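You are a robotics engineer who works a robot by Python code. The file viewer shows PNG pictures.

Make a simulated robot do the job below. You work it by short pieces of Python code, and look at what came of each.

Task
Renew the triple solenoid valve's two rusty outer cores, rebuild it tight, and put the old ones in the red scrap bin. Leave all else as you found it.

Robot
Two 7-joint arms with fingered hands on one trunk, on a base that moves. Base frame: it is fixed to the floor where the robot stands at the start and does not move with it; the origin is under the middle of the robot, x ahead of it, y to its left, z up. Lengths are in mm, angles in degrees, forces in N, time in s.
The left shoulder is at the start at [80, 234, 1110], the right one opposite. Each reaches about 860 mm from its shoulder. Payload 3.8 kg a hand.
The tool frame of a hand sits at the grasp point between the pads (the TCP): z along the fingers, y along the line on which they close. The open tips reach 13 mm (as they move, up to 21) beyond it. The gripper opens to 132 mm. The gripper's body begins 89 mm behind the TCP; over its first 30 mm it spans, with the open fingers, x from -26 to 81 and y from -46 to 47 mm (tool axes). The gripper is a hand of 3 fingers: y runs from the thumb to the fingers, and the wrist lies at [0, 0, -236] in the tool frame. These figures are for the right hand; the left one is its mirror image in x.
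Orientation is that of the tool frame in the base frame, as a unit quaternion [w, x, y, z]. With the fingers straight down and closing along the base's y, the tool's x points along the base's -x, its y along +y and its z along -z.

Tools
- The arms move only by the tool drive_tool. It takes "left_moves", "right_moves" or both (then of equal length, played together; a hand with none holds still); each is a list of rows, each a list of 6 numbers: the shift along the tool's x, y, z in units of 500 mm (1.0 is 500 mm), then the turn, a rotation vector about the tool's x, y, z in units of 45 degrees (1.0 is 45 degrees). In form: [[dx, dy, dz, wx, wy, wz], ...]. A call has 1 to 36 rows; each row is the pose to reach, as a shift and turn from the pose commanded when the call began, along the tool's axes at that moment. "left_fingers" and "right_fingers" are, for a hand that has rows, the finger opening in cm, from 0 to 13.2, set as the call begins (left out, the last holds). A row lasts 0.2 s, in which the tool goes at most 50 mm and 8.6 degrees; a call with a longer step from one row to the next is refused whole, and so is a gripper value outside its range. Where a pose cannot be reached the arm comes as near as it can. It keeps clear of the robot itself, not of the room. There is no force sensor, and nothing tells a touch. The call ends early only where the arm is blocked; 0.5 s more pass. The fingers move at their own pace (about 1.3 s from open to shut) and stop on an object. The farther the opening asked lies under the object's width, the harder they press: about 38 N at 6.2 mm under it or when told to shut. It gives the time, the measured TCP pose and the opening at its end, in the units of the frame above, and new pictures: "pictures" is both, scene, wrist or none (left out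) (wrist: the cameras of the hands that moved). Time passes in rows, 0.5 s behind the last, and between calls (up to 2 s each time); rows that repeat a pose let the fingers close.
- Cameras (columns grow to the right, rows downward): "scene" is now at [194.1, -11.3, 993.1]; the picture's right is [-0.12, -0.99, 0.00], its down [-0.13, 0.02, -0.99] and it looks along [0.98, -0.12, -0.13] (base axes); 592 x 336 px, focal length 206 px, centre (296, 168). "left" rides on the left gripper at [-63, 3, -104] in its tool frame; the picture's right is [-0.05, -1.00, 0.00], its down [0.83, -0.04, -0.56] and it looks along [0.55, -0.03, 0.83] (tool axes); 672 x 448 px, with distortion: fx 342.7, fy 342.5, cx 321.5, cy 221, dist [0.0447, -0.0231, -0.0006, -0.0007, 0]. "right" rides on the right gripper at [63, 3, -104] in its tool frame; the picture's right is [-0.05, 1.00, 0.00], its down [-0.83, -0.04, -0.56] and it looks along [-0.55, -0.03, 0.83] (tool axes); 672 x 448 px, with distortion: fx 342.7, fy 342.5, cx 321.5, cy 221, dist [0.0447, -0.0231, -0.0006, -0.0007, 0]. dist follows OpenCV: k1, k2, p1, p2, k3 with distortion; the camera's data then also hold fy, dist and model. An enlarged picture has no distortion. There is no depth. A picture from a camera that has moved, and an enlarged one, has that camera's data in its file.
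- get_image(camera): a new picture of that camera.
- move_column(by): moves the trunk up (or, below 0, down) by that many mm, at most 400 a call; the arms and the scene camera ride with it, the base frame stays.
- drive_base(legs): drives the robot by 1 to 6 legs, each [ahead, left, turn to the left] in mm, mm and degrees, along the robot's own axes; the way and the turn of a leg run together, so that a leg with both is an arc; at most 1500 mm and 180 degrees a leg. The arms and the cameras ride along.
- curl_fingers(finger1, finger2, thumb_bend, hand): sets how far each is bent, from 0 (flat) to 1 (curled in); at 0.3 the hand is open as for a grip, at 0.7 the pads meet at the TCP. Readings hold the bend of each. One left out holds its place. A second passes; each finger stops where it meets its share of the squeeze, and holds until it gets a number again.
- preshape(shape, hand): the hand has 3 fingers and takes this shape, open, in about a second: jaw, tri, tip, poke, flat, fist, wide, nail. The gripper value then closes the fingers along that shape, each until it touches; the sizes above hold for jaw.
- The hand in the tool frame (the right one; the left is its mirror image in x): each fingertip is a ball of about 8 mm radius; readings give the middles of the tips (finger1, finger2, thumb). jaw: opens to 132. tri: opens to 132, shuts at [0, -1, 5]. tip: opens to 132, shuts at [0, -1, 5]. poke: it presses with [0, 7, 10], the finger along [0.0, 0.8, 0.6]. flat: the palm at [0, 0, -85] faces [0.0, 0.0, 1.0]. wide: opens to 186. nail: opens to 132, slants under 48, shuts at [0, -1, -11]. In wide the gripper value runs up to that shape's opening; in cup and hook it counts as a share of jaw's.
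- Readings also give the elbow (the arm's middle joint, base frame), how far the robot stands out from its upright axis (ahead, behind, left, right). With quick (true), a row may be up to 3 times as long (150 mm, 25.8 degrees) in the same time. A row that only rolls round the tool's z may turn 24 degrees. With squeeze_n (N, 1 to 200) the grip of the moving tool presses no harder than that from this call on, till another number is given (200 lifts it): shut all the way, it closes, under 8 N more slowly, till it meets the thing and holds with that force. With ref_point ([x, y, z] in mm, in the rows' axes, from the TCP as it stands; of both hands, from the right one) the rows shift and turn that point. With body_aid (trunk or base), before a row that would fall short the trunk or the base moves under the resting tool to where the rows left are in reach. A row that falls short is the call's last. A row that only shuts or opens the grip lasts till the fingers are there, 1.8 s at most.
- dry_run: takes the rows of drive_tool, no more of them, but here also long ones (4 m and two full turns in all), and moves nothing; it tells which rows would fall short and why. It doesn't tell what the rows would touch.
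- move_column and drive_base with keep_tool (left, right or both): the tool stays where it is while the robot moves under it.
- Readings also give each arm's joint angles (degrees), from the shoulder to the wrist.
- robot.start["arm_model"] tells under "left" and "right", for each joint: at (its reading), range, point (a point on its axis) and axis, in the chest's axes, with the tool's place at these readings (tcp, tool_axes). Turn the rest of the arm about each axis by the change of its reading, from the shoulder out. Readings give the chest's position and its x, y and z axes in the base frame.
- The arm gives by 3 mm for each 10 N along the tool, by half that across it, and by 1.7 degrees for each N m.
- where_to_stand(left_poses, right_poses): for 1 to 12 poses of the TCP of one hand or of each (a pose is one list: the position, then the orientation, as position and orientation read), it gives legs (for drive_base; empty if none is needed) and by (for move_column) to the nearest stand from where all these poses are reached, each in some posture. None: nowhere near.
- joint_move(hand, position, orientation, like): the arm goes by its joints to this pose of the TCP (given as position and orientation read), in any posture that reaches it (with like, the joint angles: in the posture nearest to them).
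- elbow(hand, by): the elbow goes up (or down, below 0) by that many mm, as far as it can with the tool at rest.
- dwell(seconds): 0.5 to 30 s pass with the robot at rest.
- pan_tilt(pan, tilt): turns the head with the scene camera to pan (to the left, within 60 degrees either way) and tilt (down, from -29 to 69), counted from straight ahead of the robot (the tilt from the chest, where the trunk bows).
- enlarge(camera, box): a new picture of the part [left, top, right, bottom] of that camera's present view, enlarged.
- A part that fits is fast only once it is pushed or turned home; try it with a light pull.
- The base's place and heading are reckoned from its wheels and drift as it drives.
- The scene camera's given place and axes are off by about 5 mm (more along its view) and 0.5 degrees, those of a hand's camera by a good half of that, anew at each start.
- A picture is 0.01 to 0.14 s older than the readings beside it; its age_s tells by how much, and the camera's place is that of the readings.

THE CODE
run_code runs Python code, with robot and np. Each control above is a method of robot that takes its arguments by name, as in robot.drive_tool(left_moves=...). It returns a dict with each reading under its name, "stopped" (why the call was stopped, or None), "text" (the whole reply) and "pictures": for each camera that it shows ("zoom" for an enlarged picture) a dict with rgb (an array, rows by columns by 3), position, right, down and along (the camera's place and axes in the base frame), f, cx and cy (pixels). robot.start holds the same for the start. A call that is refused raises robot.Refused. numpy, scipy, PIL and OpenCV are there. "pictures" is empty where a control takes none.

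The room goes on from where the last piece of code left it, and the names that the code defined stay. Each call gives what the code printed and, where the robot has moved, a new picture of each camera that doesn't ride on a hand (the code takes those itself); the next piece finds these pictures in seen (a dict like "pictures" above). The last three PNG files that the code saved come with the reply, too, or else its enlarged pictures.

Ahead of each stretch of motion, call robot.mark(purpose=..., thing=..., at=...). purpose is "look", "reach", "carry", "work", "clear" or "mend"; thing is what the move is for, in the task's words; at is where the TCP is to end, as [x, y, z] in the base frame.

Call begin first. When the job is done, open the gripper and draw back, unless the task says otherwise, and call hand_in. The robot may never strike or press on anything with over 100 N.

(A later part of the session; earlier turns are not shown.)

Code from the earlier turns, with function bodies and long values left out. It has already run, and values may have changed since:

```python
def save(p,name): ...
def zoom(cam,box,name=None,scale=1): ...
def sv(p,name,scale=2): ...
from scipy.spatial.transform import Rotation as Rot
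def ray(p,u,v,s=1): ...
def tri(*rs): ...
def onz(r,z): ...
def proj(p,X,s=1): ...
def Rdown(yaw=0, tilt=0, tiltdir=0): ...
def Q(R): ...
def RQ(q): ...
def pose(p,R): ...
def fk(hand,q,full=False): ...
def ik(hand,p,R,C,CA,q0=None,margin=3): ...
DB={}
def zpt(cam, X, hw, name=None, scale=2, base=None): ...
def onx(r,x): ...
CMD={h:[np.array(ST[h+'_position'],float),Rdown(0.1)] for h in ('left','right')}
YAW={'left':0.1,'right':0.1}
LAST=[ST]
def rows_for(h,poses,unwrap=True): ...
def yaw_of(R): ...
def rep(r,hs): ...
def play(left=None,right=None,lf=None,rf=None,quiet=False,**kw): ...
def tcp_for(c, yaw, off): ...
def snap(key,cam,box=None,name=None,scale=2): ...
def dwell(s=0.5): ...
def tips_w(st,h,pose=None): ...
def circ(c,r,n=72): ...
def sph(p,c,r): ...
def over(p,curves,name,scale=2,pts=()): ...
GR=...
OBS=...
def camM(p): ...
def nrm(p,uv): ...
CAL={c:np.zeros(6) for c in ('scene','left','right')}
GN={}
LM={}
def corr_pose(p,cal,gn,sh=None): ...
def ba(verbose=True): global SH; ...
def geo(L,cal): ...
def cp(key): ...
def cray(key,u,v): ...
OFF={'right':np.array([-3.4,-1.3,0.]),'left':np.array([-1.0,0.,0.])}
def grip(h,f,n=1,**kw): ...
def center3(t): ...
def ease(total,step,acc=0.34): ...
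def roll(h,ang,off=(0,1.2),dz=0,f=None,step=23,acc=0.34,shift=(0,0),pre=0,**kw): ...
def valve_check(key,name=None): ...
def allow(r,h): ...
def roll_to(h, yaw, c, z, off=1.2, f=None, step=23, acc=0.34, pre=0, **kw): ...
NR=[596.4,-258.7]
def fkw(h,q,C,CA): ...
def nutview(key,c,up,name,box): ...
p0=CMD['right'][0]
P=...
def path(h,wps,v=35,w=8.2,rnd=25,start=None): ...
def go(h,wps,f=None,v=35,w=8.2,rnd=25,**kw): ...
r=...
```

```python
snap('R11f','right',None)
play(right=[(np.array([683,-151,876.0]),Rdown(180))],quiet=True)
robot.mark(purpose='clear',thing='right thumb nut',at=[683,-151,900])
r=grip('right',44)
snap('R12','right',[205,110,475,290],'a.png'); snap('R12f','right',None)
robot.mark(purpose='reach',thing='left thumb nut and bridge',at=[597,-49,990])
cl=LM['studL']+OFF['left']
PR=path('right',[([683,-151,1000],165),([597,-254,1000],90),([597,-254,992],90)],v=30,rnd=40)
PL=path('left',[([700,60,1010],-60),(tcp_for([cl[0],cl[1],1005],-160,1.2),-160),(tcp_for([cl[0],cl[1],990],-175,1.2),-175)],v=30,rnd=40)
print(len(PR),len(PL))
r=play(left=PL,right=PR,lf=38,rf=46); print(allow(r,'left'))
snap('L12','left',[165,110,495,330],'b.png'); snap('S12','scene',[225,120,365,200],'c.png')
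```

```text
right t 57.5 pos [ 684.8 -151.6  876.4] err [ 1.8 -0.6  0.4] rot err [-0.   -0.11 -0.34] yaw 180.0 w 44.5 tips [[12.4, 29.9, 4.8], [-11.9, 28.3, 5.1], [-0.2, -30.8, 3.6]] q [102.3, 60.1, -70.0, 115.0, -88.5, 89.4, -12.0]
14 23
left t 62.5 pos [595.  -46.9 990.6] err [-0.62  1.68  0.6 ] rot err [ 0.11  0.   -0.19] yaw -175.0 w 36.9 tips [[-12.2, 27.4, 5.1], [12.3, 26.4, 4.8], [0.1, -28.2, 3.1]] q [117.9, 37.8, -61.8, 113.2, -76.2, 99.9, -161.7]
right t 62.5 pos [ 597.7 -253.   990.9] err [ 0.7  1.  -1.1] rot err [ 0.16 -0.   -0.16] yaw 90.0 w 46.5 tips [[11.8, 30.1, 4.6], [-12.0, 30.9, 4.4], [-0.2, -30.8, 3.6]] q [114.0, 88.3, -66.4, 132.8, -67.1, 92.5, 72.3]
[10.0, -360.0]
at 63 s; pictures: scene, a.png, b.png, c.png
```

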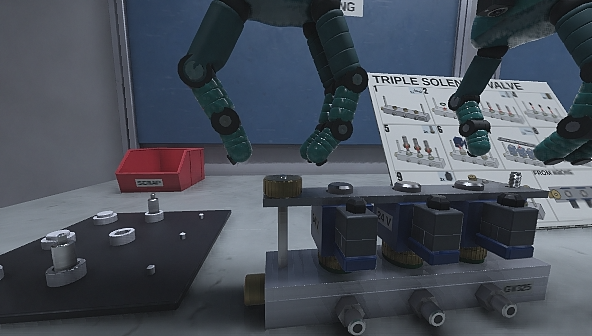

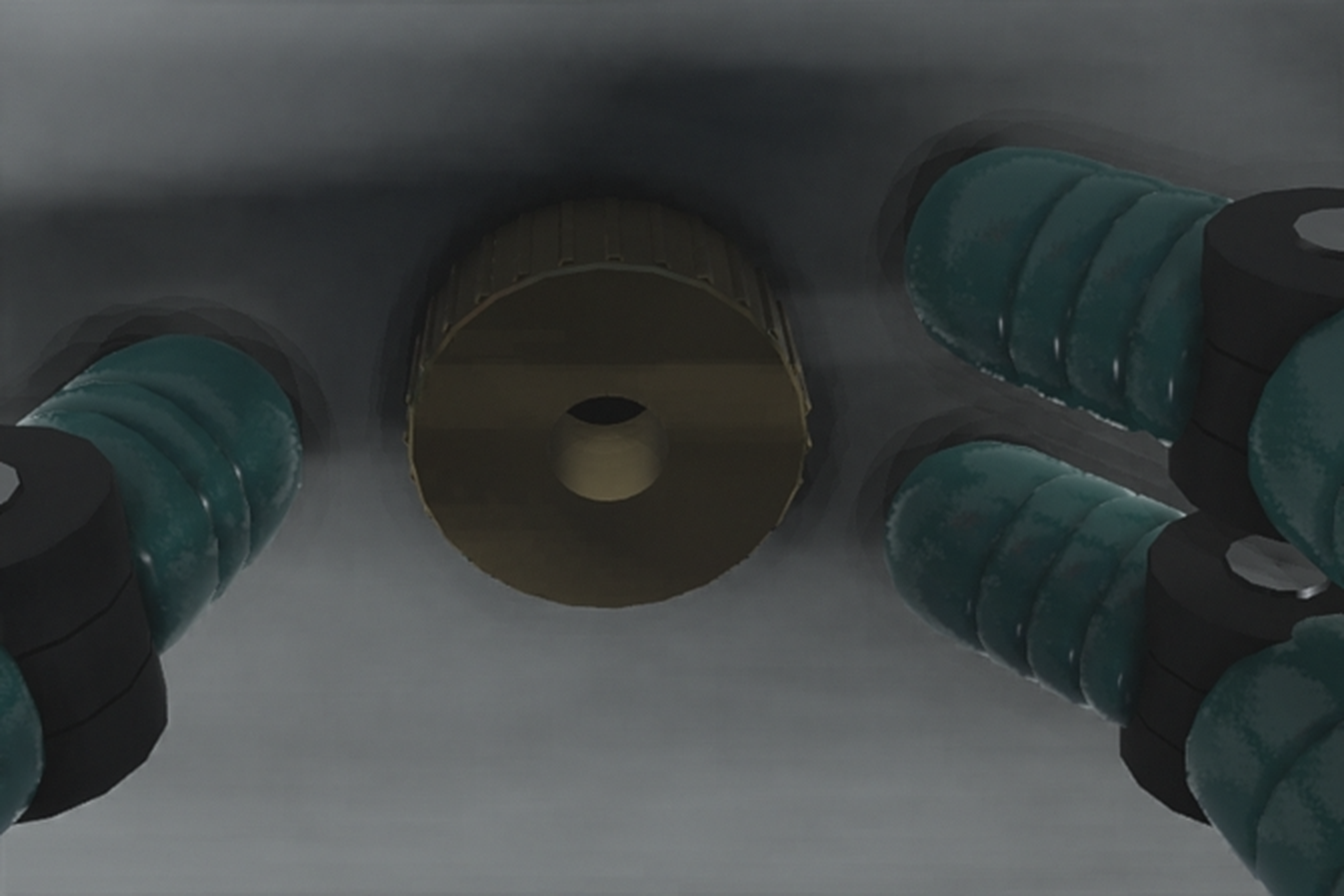

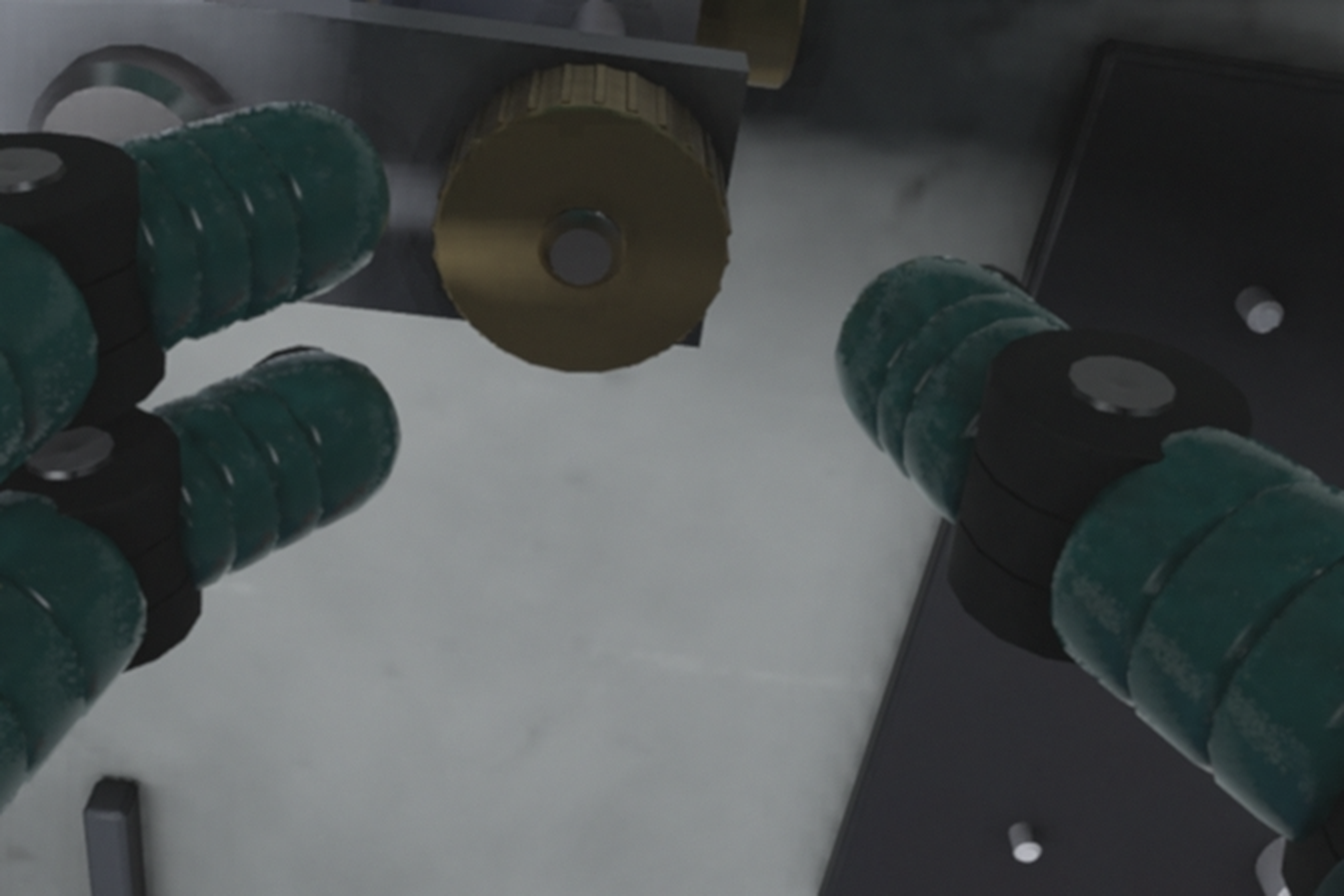

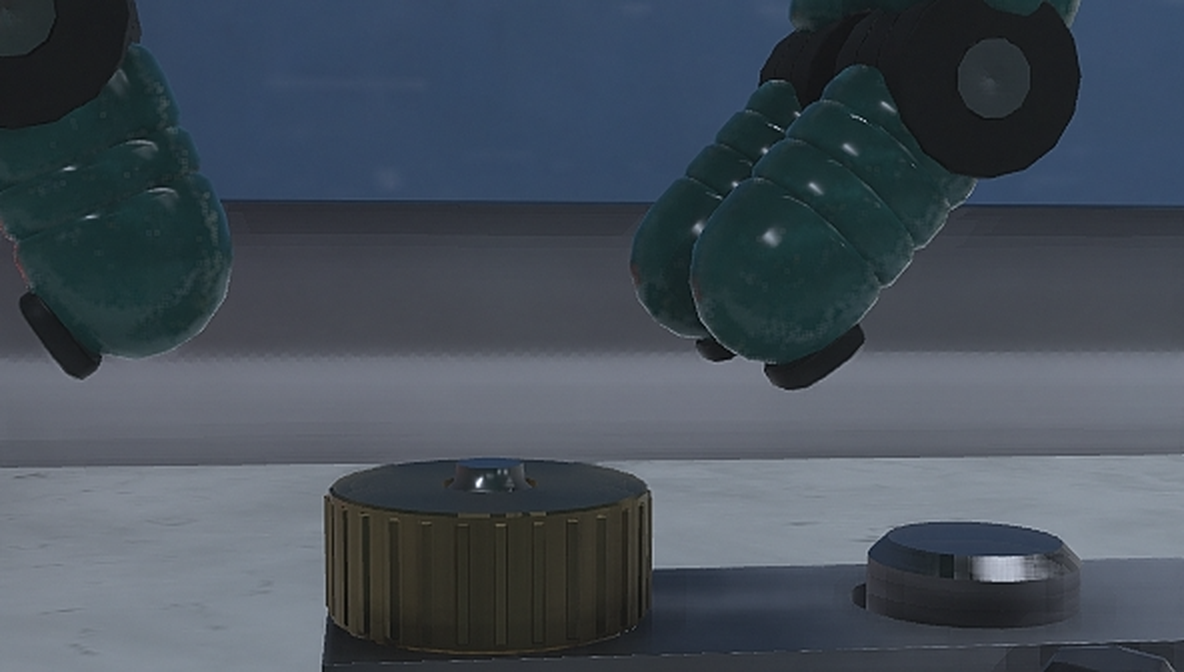

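```python
snap('R13','right',[200,90,440,448],'a.png'); print(DB['R13']['f'],DB['R13']['cx'],DB['R13']['cy'])
sv(DB['R12f'],'b.png')
snap('S13','scene',[440,110,592,196],'c.png')
```

```text
433.4 337.7 164.5
at 63 s; pictures: a.png, b.png, c.png
```

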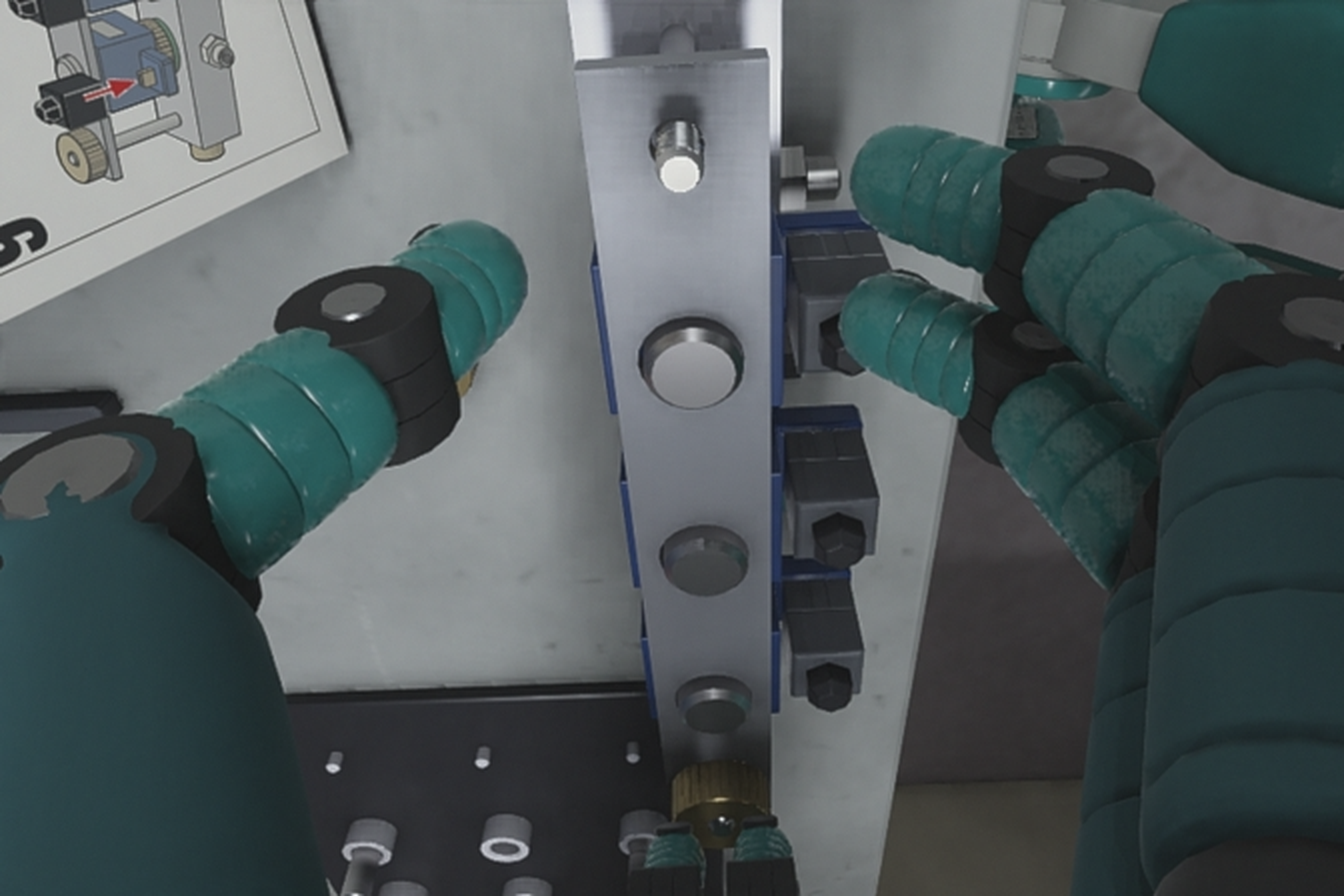

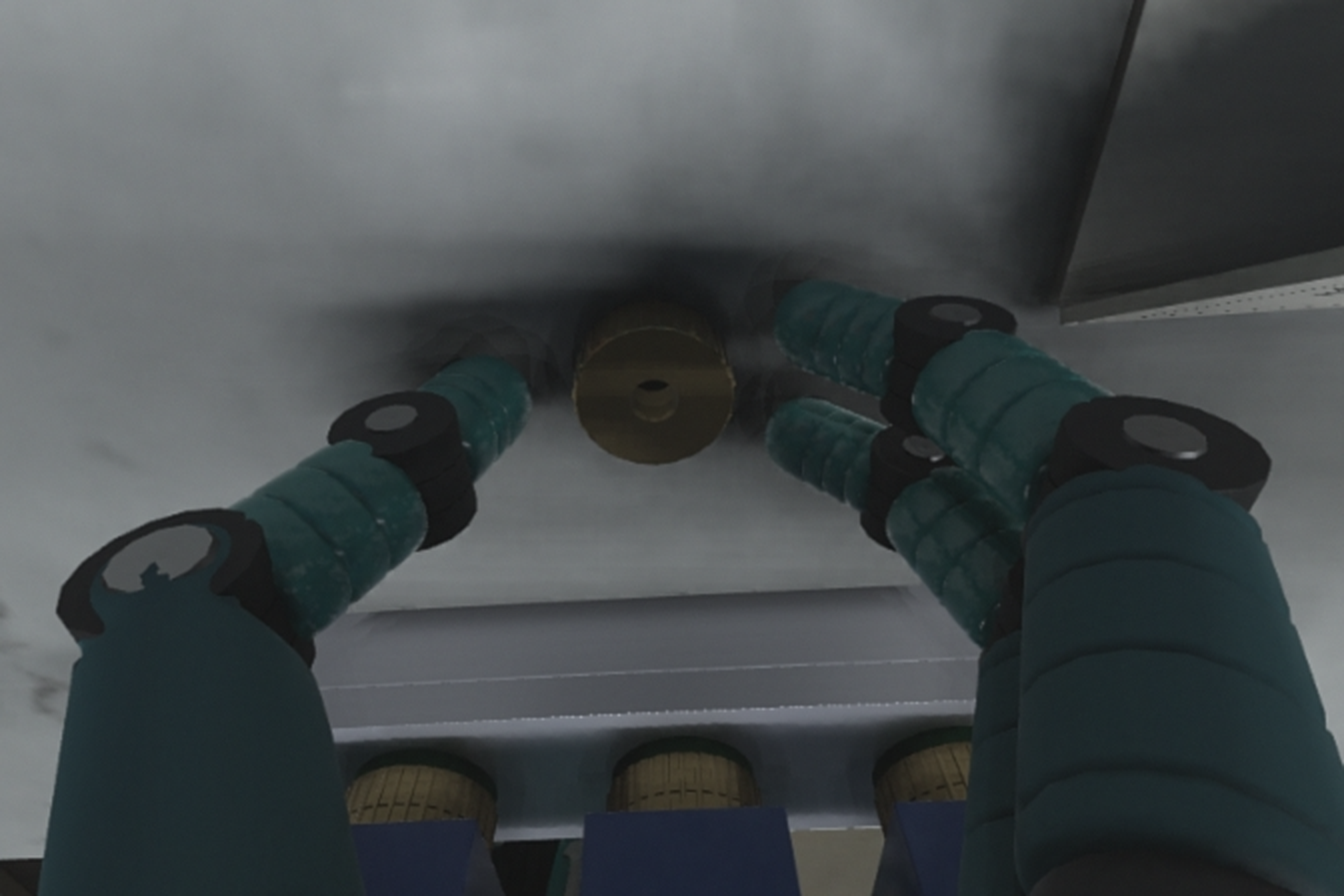

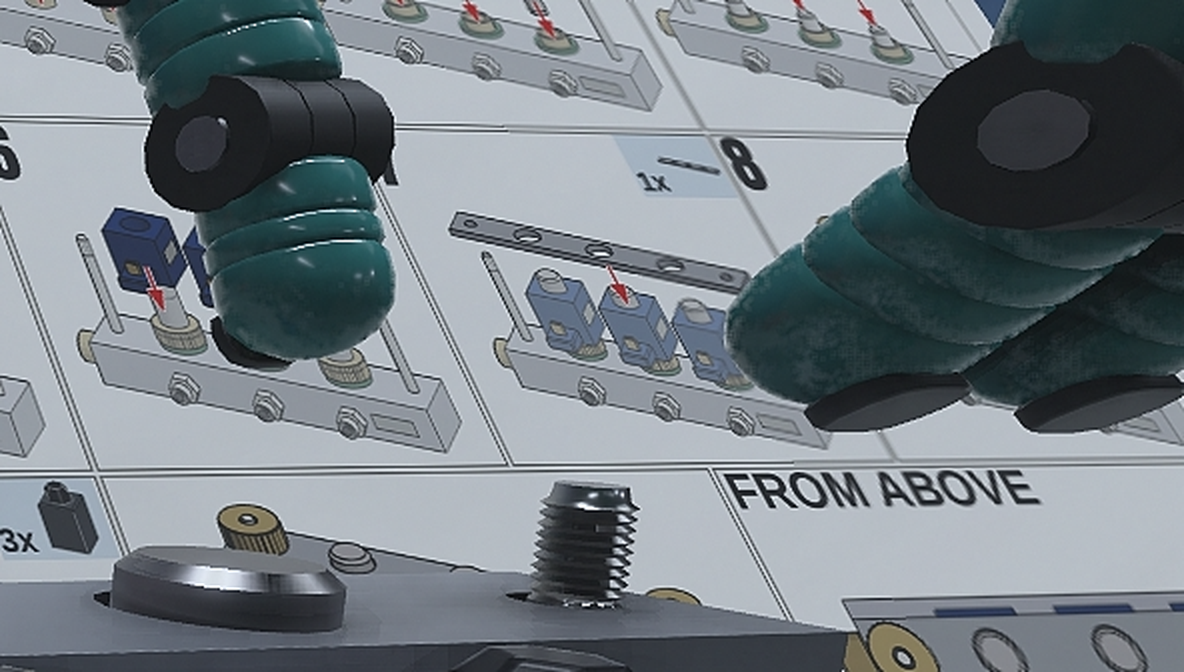

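```python
GR.update(R13=('r13','right'),L12=('l12','left'),S12=('s12','scene'),S13=('s12','scene'))
def add(view,**kw):
    for k,uv in kw.items(): OBS.setdefault(k,{})[view]=uv
add('R13',studR=(681,174),tubeR=(691,372),tubeM=(705,569),tubeL=(715,711),studL=(723,828),pin1=(633,758),pin2=(482,763),pin3=(333,768),cup2=(504,847))
add('L12',studL=(580,254),pin1=(1265,317),pin2=(1027,851),bar2f=(107,815))
add('S12',studL=(489,463),tubeL=(966,538)); add('S13',studR=(593,484),tubeR=(226,558))
del OBS['bar2f']['L12']
sd=ba()
for n in ('studR','tubeR','tubeM','tubeL','studL','bFRT','bodyFRB','pin1','core1','core3','cup2','binFL','binFR'): print(n,LM[n],sd[n])
print(GN)
# tool pose implied by a hand picture
def mount(h):
    ds=[];Rs=[]
    for k,p in DB.items():
        if p.get('cam')==h and 'state' in p:
            R=RQ(p['state'][h+'_orientation']); ds.append(R.inv().apply(p['position']-np.array(p['state'][h+'_position']))); Rs.append(R.inv()*Rot.from_matrix(camM(p)))
    return np.array(ds),Rot.concatenate(Rs)
for h in ('left','right'):
    d,Rs=mount(h); print(h,d.mean(0),d.std(0)); print(np.round(Rs.mean().as_matrix().T,4).tolist())
T=tips_w(LAST[0],'left'); p=cp('L12'); c=LM['studL']
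over(p,[sph(p,t,8) for t in T]+[circ([c[0],c[1],c[2]-2],14.6)],'a.png',pts=T)
p=cp('S12'); over(p,[sph(p,t,8) for t in T]+[circ([c[0],c[1],c[2]-2],14.6)],'b.png',pts=T)
```

```text
cost 372.85365117630283 157
scene [ 2.04  1.1   7.9   0.21  0.01 -0.44]
left [ 0.81  2.27  2.63  0.06  0.24 -0.34]
right [-2.03  0.2  -0.04 -0.33  0.33  0.2 ]
shift [2.14 1.9  0.08]
  out pin2 L12 [  51.35 -117.22]
studR [ 597.21 -259.59  967.34] [0.6  0.64 1.83]
tubeR [ 596.75 -213.54  959.42] [0.54 0.57 1.84]
tubeM [ 596.24 -155.64  959.42] [0.49 0.5  1.84]
tubeL [595.78 -97.66 959.42] [0.5  0.52 1.84]
studL [595.26 -51.73 967.33] [0.53 0.54 1.83]
bFRT [ 581.52 -273.55  953.35] [0.64 0.68 1.84]
bodyFRB [ 573.18 -273.48  860.89] [0.91 0.81 1.93]
pin1 [634.46  69.85 875.2 ] [0.7  0.66 1.9 ]
core1 [634.78 139.76 910.28] [0.79 0.76 1.89]
core3 [775.25 139.75 910.3 ] [0.8  0.79 1.89]
cup2 [705.3  139.82 880.32] [0.76 0.76 1.91]
binFL [993.64 332.53 861.13] [3.86 2.67 2.04]
binFR [992.02 187.22 861.14] [4.71 2.04 2.07]
{'l0': array([ 0.04, -0.04,  0.02, -0.01, -0.01,  0.01]), 'l1': array([ 0.02, -0.04,  0.31, -0.  ,  0.1 , -0.11]), 'r0': array([ 0.28,  0.41,  0.3 , -0.01,  0.01, -0.09]), 'r1': array([ 0.14, -0.55,  0.15, -0.03, -0.08,  0.02]), 'r2': array([-0.89, -0.09, -1.61,  0.09,  0.01,  0.02]), 's0': array([-0.07, -0.08, -0.04, -0.01, -0.02,  0.  ]), 's1': array([ 0.17, -0.05, -0.07,  0.01,  0.02, -0.01]), 's2': array([-0.12,  0.01,  0.1 , -0.01, -0.  , -0.03]), 'l12': array([ 0.26,  0.02, -0.31, -0.02,  0.1 ,  0.25]), 'r13': array([-0.04,  0.32,  0.6 ,  0.02,  0.04,  0.05]), 's12': array([0.03, 0.11, 0.01, 0.  , 0.  , 0.04])}
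left [ -61.99    3.5  -101.62] [0.55 0.39 0.22]
[[-0.0533, -0.9986, -0.001], [0.8306, -0.0438, -0.5552], [0.5544, -0.0304, 0.8317]]
right [  62.63    3.11 -103.43] [0.76 1.13 0.6 ]
[[-0.0531, 0.9986, -0.0011], [-0.8308, -0.0448, -0.5548], [-0.554, -0.0286, 0.832]]
at 63 s; pictures: a.png, b.png
```

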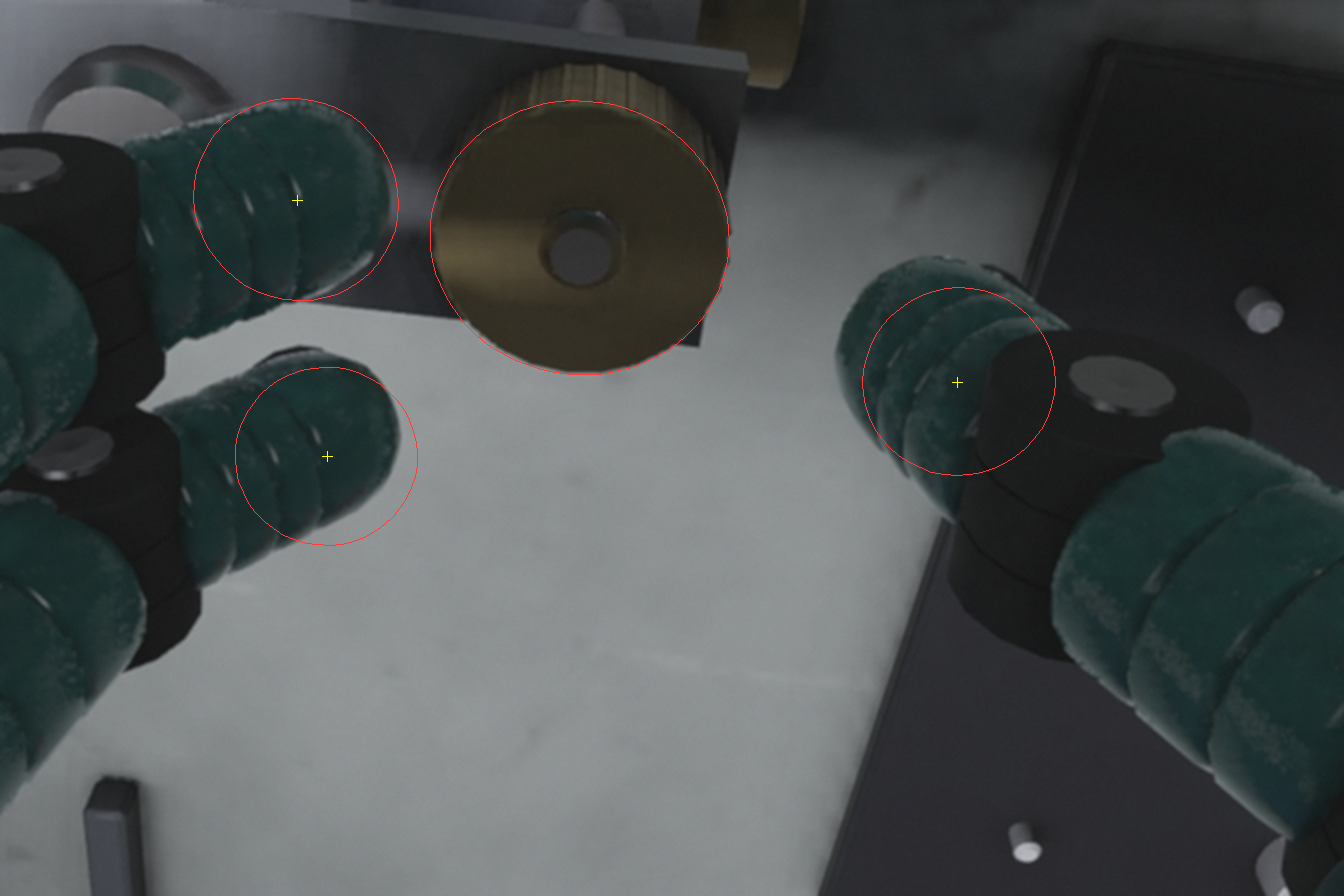

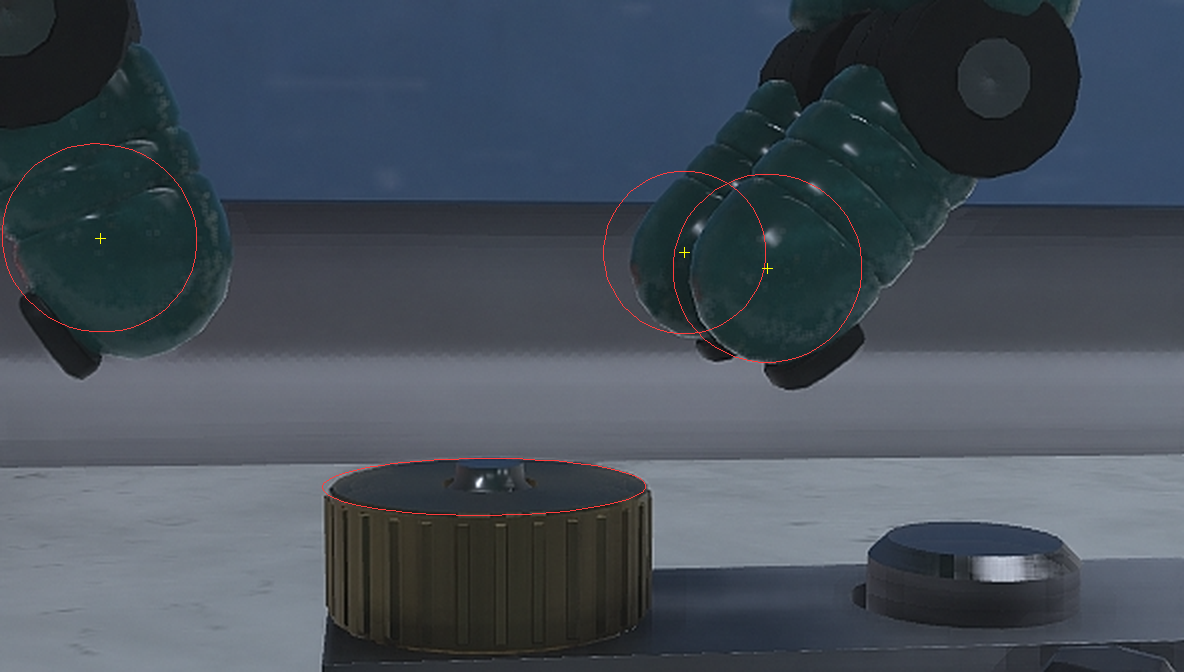

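```python
OBS['pin3']['L12']=OBS['pin2'].pop('L12'); sd=ba()
for n in ('studR','tubeR','tubeM','tubeL','studL','bFRT','bodyFRB','pin1','core1','core3','cup2','binFL','binFR'): print(n,LM[n],sd[n])
MN={'left':(np.array([-62.7,3.2,-103.4]),np.array([[-0.0533,-0.9986,-0.001],[0.8307,-0.0443,-0.555],[0.5542,-0.0295,0.8318]]).T),
    'right':(np.array([62.7,3.2,-103.4]),np.array([[-0.0533,0.9986,-0.001],[-0.8307,-0.0443,-0.555],[-0.5542,-0.0295,0.8318]]).T)}
TADJ={'left':np.zeros(3),'right':np.zeros(3)}
def tp(key):
    # the picture's camera in the tool frame
    p=dict(DB[key]); h=p['cam']; o,M=MN[h]; M=Rot.from_matrix(M).as_matrix(); o=o+M@CAL[h][:3]+TADJ[h]; M=M@Rot.from_rotvec(np.radians(CAL[h][3:])).as_matrix()
    p.update(position=o,right=M[:,0],down=M[:,1],along=M[:,2]); return p
def tloc(key,u,v,zt): return onz(ray(tp(key),u,v,2),zt)
print('R7',tloc('R7',629,438,2.0),'R3',tloc('R3',611,441,3.4),'R5',tloc('R5',625,470,4.0),'R11',tloc('R11',614,463,2.0))
print('L12 stud',tloc('L12',580,254,990.3-967.3))
for k,n in (('R7','a.png'),('L12','b.png')):
    p=tp(k); T=[np.array(t) for t in p['state'][p['cam']+'_fingertips']]; over(p,[sph(p,t,8) for t in T],n,pts=T)
```

```text
cost 36.01798141479807 157
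scene [ 2.04  1.15  8.01  0.18  0.01 -0.43]
left [ 1.2   2.17  2.05  0.04  0.06 -0.2 ]
right [-2.14  0.12  0.16 -0.35  0.31  0.23]
shift [1.94 2.05 0.08]
studR [ 597.38 -259.73  967.12] [0.59 0.63 1.81]
tubeR [ 596.95 -213.67  959.19] [0.54 0.56 1.81]
tubeM [ 596.5  -155.74  959.19] [0.48 0.5  1.81]
tubeL [596.1  -97.73 959.19] [0.48 0.51 1.81]
studL [595.64 -51.8  967.11] [0.52 0.52 1.81]
bFRT [ 581.68 -273.7   953.11] [0.63 0.68 1.82]
bodyFRB [ 573.32 -273.63  860.59] [0.91 0.81 1.9 ]
pin1 [635.32  70.21 874.78] [0.61 0.64 1.88]
core1 [635.27 140.13 909.98] [0.74 0.74 1.86]
core3 [775.67 139.89 910.  ] [0.75 0.78 1.86]
cup2 [705.76 140.11 879.98] [0.71 0.74 1.89]
binFL [994.24 332.91 860.72] [3.81 2.64 2.02]
binFR [992.4  187.4  860.74] [4.65 2.02 2.04]
R7 [1.01 1.98 2.  ] R3 [0.02 0.69 3.4 ] R5 [-2.85  1.61  4.  ] R11 [-1.    0.83  2.  ]
L12 stud [ 0.82  4.13 23.  ]
at 63 s; pictures: a.png, b.png
```

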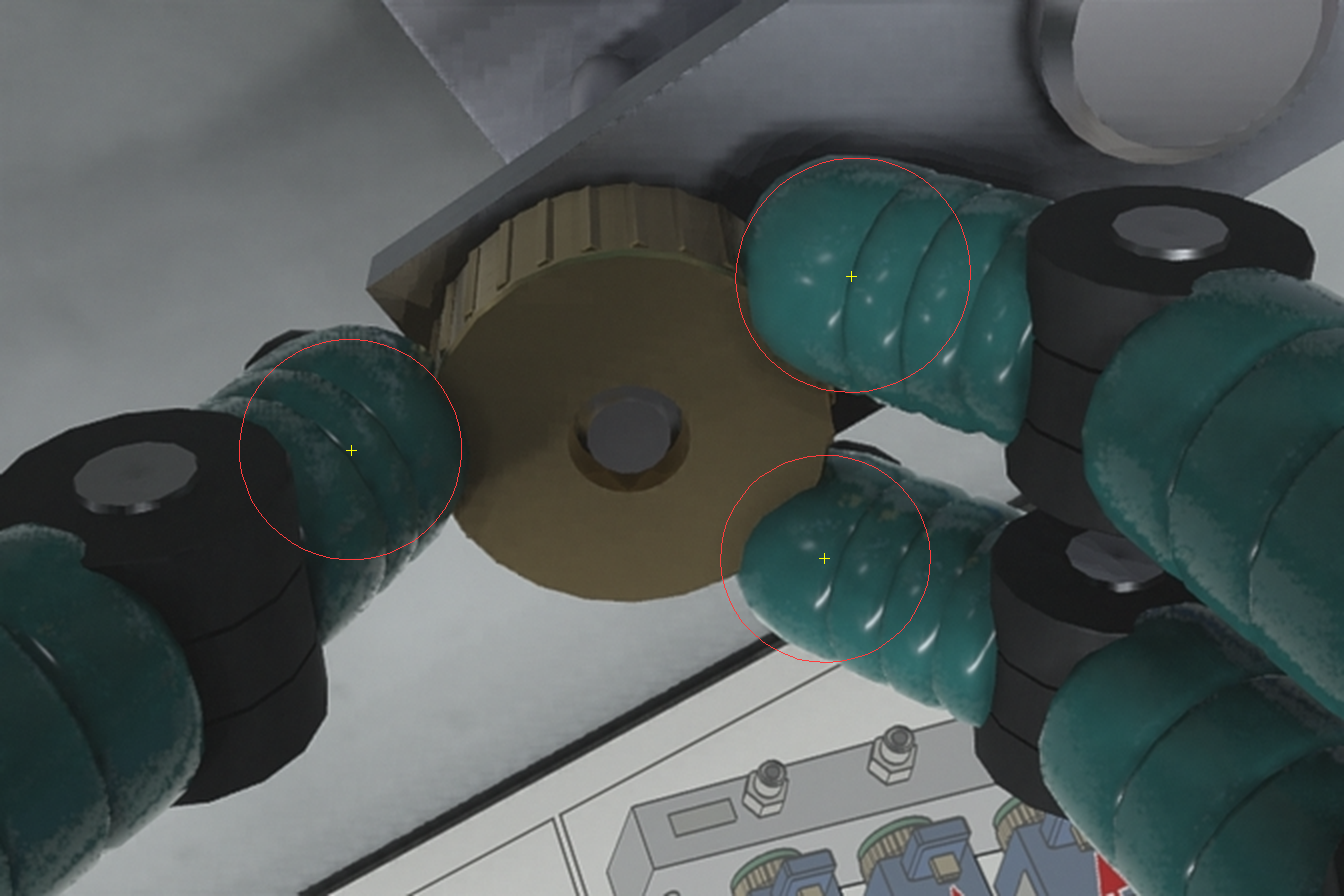

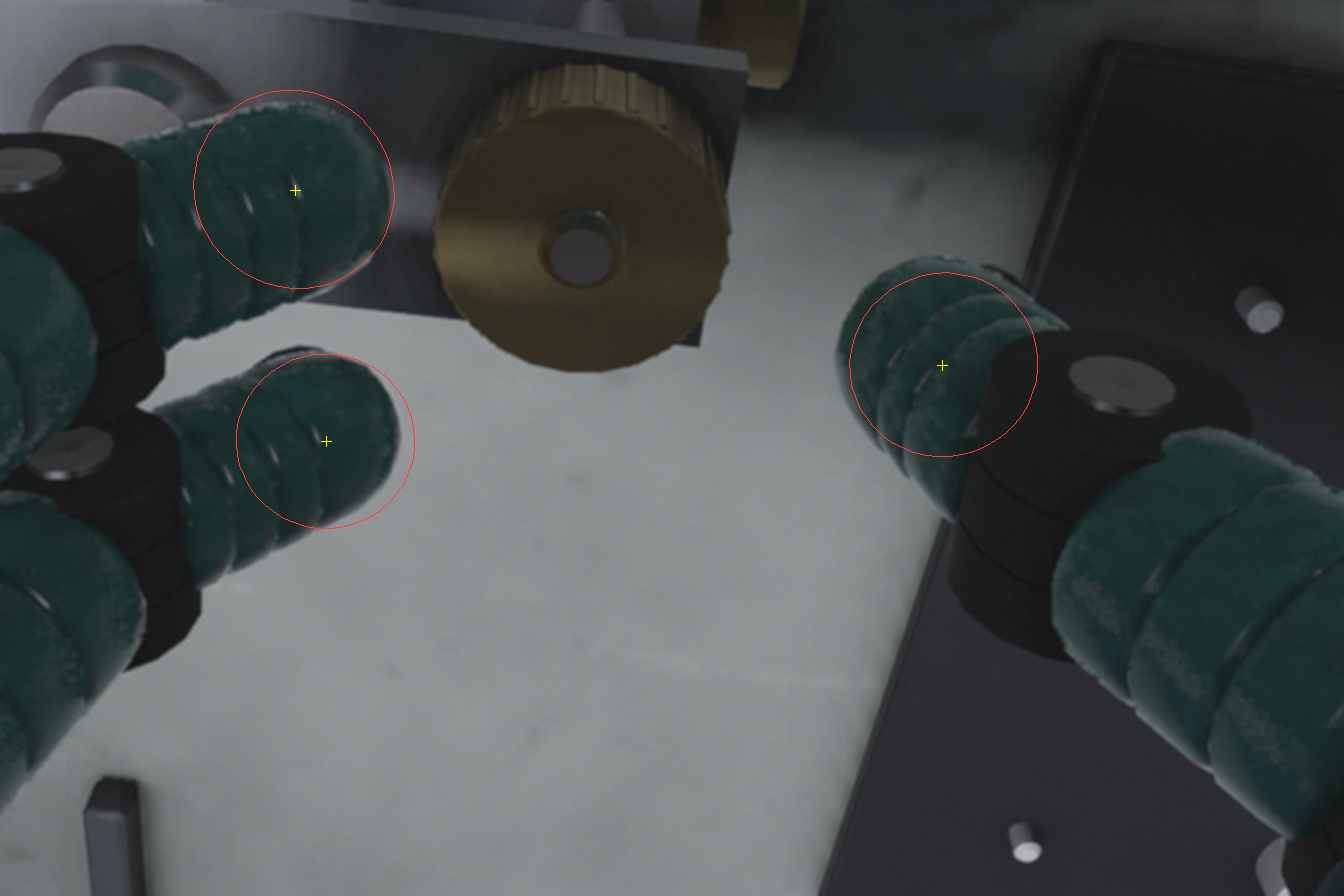

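```python
TADJ['right']=np.array([-0.8,-0.1,0]); TADJ['left']=np.array([0,-0.7,0.])
print('nails',onx(cray('S12',790,389),585.5),onx(cray('S12',82,379),594))
s=tloc('L12',580,254,23.0); NL=(CMD['left'][0]+CMD['left'][1].apply(s))[:2]; print(s,NL)
zn=onx(cray('S12',790,389),585.5)[2]; zg=990-(zn-954.2); print(zg)
go('left',[(tcp_for([NL[0],NL[1],zg+8],-178,1.2),-178),(tcp_for([NL[0],NL[1],zg],-178,1.2),-178)],v=[14,9],f=38)
robot.mark(purpose='work',thing='left thumb nut',at=[595,-51,972])
r=grip('left',0,squeeze_n=200); print(center3(r['left_fingertips']),allow(r,'left'))
snap('L14','left',[197,110,467,290],'a.png')
def nutview(key,c,up,name,box):
    snap(key,'scene',box); over(cp(key),[circ([c[0],c[1],965.2+up],14.6),circ([c[0],c[1],953.2+up],14.6)],name,pts=[LM['bFRT'],LM['bFLT']])
nutview('S14',LM['studL'],0,'b.png',[233,148,333,205])
```

```text
nails [585.5  -77.52 974.91] [594.   -16.66 975.17]
[ 0.82  3.43 23.  ] [596.74 -51.93]
969.2899345456112
left t 63.5 pos [596.4 -49.6 968.2] err [-0.3   1.13 -1.09] rot err [ 0.11  0.   -0.28] yaw -178.0 w 36.9 tips [[-12.2, 27.4, 5.1], [12.3, 26.4, 4.8], [0.1, -28.2, 3.1]] q [115.8, 37.1, -63.1, 113.8, -79.0, 98.8, -164.6]
left t 65.5 pos [596.8 -48.1 968. ] err [ 0.1   2.63 -1.29] rot err [ 0.11  0.12 -0.17] yaw -178.0 w 22.1 tips [[-11.5, 16.9, 4.7], [12.0, 16.6, 3.4], [-0.4, -17.8, 3.0]] q [115.7, 37.1, -63.2, 113.9, -79.0, 98.8, -164.5]
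(array([0.05, 1.47]), np.float64(19.276260458231064)) [10.0, -360.0]
at 65 s; pictures: scene, a.png, b.png
```

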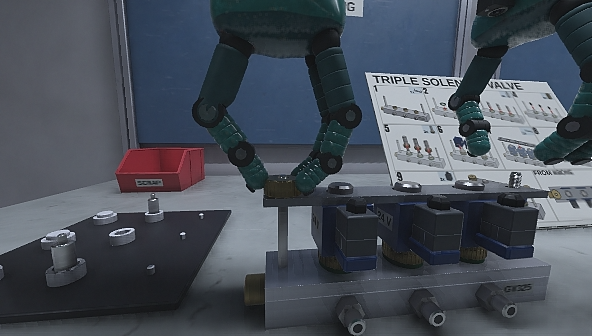

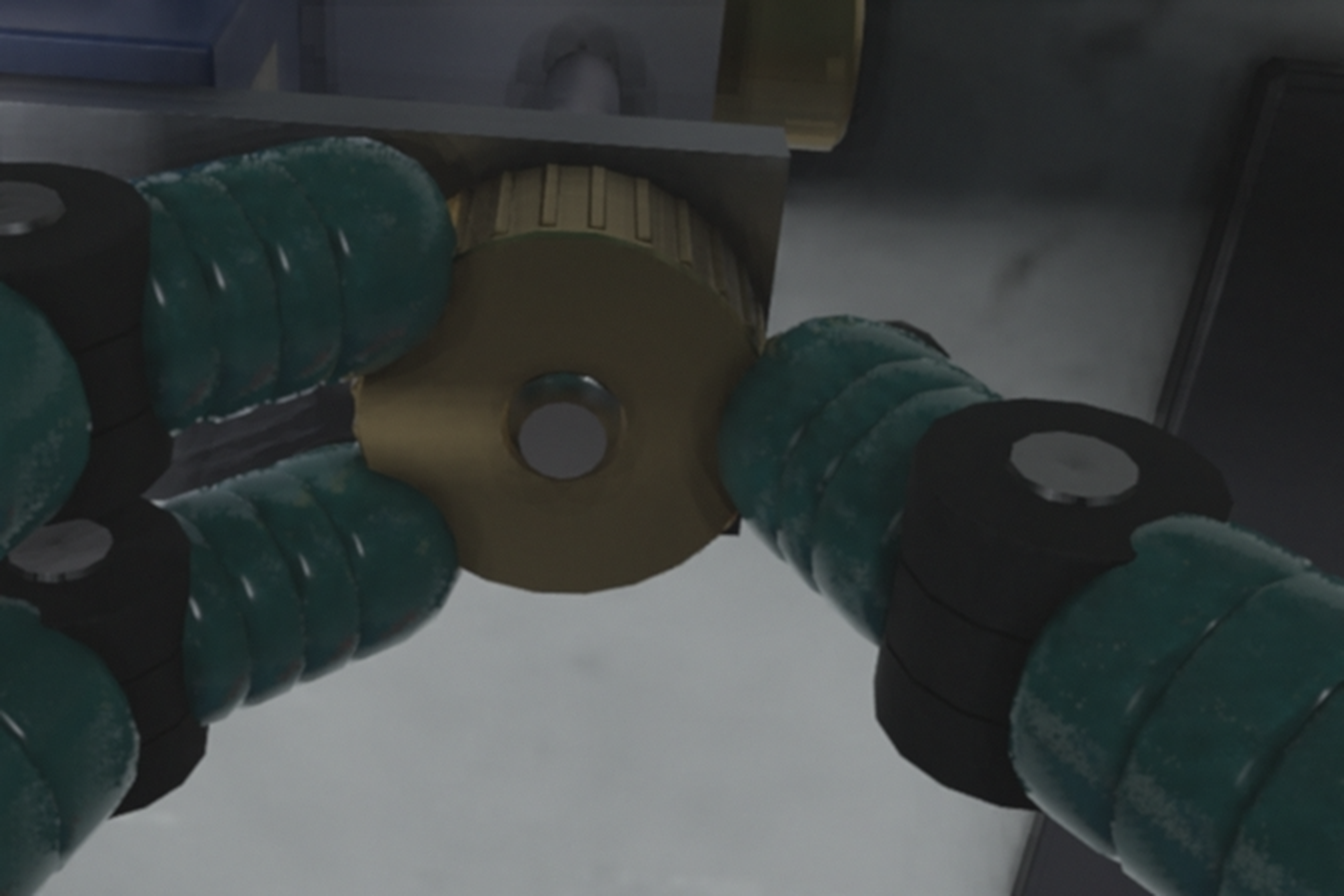

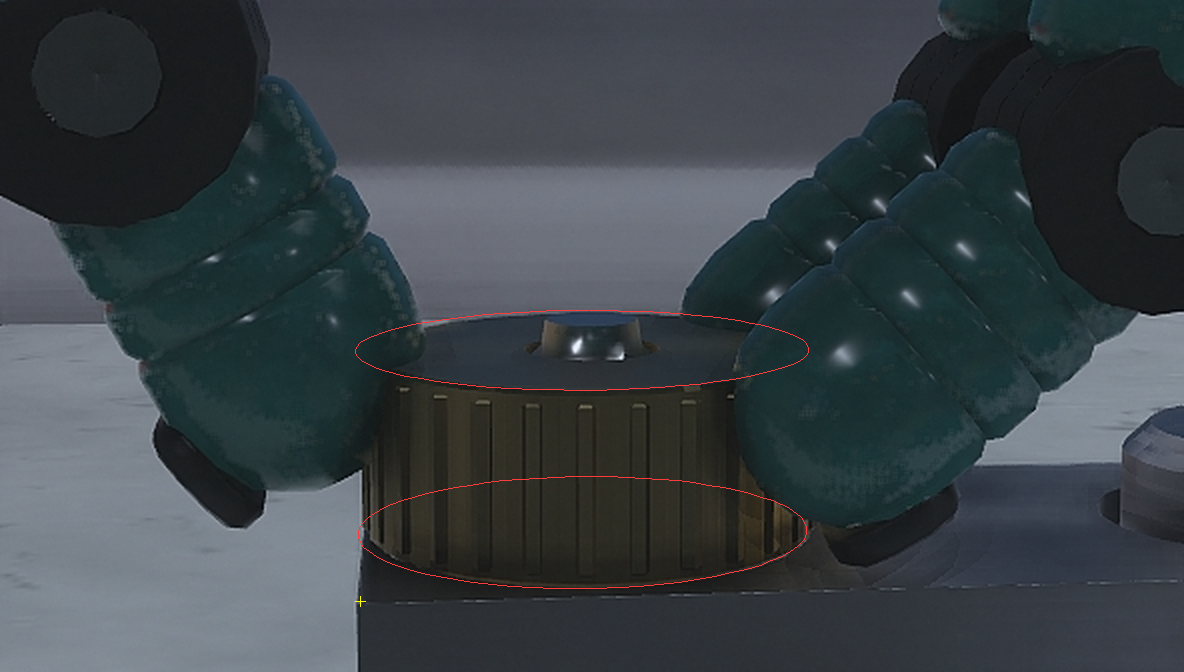

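```python
r=roll_to('left',155,NL,zg+1.15,acc=0.25); print(allow(r,'left'),center3(r['left_fingertips']))
r=roll_to('left',-180,NL,zg+0.6,f=36,pre=1,acc=0.5)
r=grip('left',0,squeeze_n=22); print(center3(r['left_fingertips']))
r=roll_to('left',155,NL,zg+0.6+1.15,acc=0.5); print(allow(r,'left'),center3(r['left_fingertips']))
nutview('S15',LM['studL'],2.3,'b.png',[233,148,333,205])
```

```text
left t 69.5 pos [596.3 -49.9 973. ] err [-0.95  0.94  2.56] rot err [-0.16 -0.2  -0.07] yaw 155.0 w 19.1 tips [[-11.6, 13.5, 4.5], [11.8, 13.8, 4.0], [0.0, -10.6, 0.1]] q [146.7, 42.5, -97.8, 114.1, -60.0, 68.8, 157.4]
[340.0, -30.0] (array([0.22, 4.35]), np.float64(14.948848297968771))
left t 74.7 pos [596.  -49.8 970.3] err [-0.74  0.93  0.41] rot err [-0.11  0.34 -0.11] yaw -180.0 w 36.4 tips [[-11.8, 26.3, 5.0], [12.6, 25.6, 5.4], [0.1, -27.2, 4.1]] q [116.5, 37.4, -62.9, 113.7, -78.3, 98.7, -166.5]
left t 76.2 pos [596.9 -49.5 969.7] err [ 0.16  1.23 -0.19] rot err [-0.11  0.34  0.  ] yaw -180.0 w 20.2 tips [[-11.2, 17.4, 4.7], [11.5, 16.6, 5.4], [-0.1, -19.0, 3.8]] q [116.4, 37.5, -62.9, 113.8, -78.3, 98.6, -166.4]
(array([-0.42,  0.79]), np.float64(19.797126165101048))
left t 79.9 pos [597.8 -49.6 970.7] err [ 0.55  1.24 -0.34] rot err [0.02 0.11 0.04] yaw 155.0 w 19.6 tips [[-11.2, 17.4, 4.7], [11.5, 16.6, 5.4], [-0.5, -18.2, 3.2]] q [146.0, 42.6, -97.3, 114.1, -60.3, 69.2, 157.5]
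[340.0, -30.0] (array([-0.41,  1.24]), np.float64(19.4366245245944))
at 80 s; pictures: scene, b.png
```

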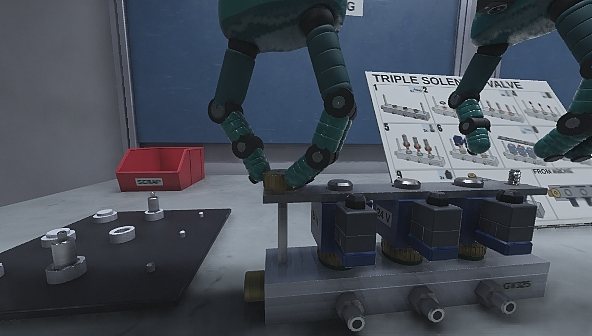

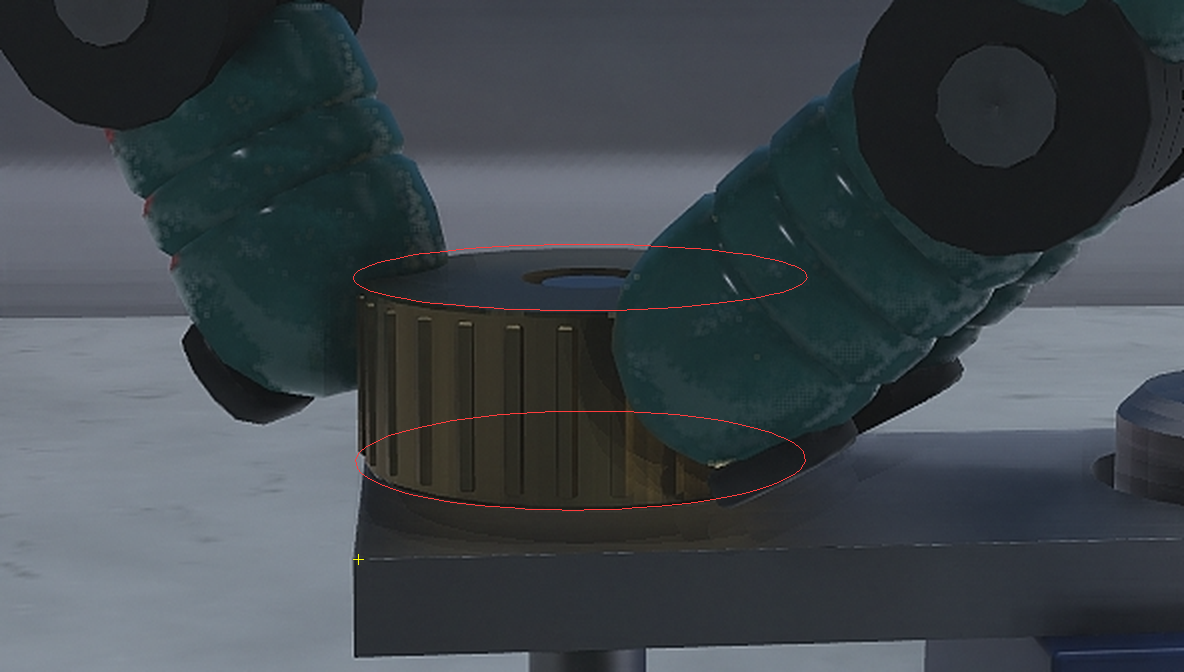

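```python
for z in (zg+1.0,zg+1.6):
    r=roll_to('left',-180,NL,z,f=36,pre=1,acc=0.5,quiet=True)
    r=grip('left',0,squeeze_n=22,quiet=True); print(center3(r['left_fingertips']))
    r=roll_to('left',155,NL,z+1.15,acc=0.5); print(center3(r['left_fingertips']))
z=zg+2.2
r=roll_to('left',-180,NL,z,f=36,pre=1,acc=0.5,quiet=True)
r=grip('left',0,squeeze_n=22,quiet=True); print(center3(r['left_fingertips']))
r=roll_to('left',20,NL,z+0.7+3,acc=0.5); print(center3(r['left_fingertips']))
nutview('S16',LM['studL'],5.3,'b.png',[233,148,333,205])
```

```text
(array([0.66, 2.49]), np.float64(19.803556779308806))
left t 89.6 pos [596.9 -49.5 970.9] err [-0.35  1.34 -0.54] rot err [ 0.05  0.22 -0.18] yaw 155.0 w 20.3 tips [[-11.9, 16.6, 4.8], [11.9, 17.8, 5.5], [0.0, -17.3, 4.5]] q [144.9, 42.6, -96.3, 114.1, -61.1, 69.9, 157.7]
(array([0.77, 2.01]), np.float64(19.322725517401103))
(array([1.51, 1.57]), np.float64(20.711984871108896))
left t 99.4 pos [595.1 -47.7 970.5] err [-2.15  3.14 -1.54] rot err [ 0.27  0.17 -0.18] yaw 155.0 w 20.4 tips [[-11.9, 15.1, 4.8], [11.7, 19.6, 4.5], [0.0, -17.7, 4.4]] q [144.5, 42.7, -95.9, 114.2, -61.1, 70.4, 157.9]
(array([2.85, 1.89]), np.float64(19.797644694605697))
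(array([0.82, 1.44]), np.float64(19.76214202701748))
left t 108.1 pos [597.1 -52.9 974.6] err [-0.05  0.15 -0.59] rot err [-0.23 -0.04  0.04] yaw 20.0 w 19.4 tips [[-11.7, 16.6, 5.7], [12.2, 17.6, 4.9], [-0.1, -18.3, 3.8]] q [130.5, 41.8, -78.1, 113.6, -70.1, 84.9, 29.7]
(array([0.91, 1.41]), np.float64(19.737968910286575))
at 108 s; pictures: scene, b.png
```

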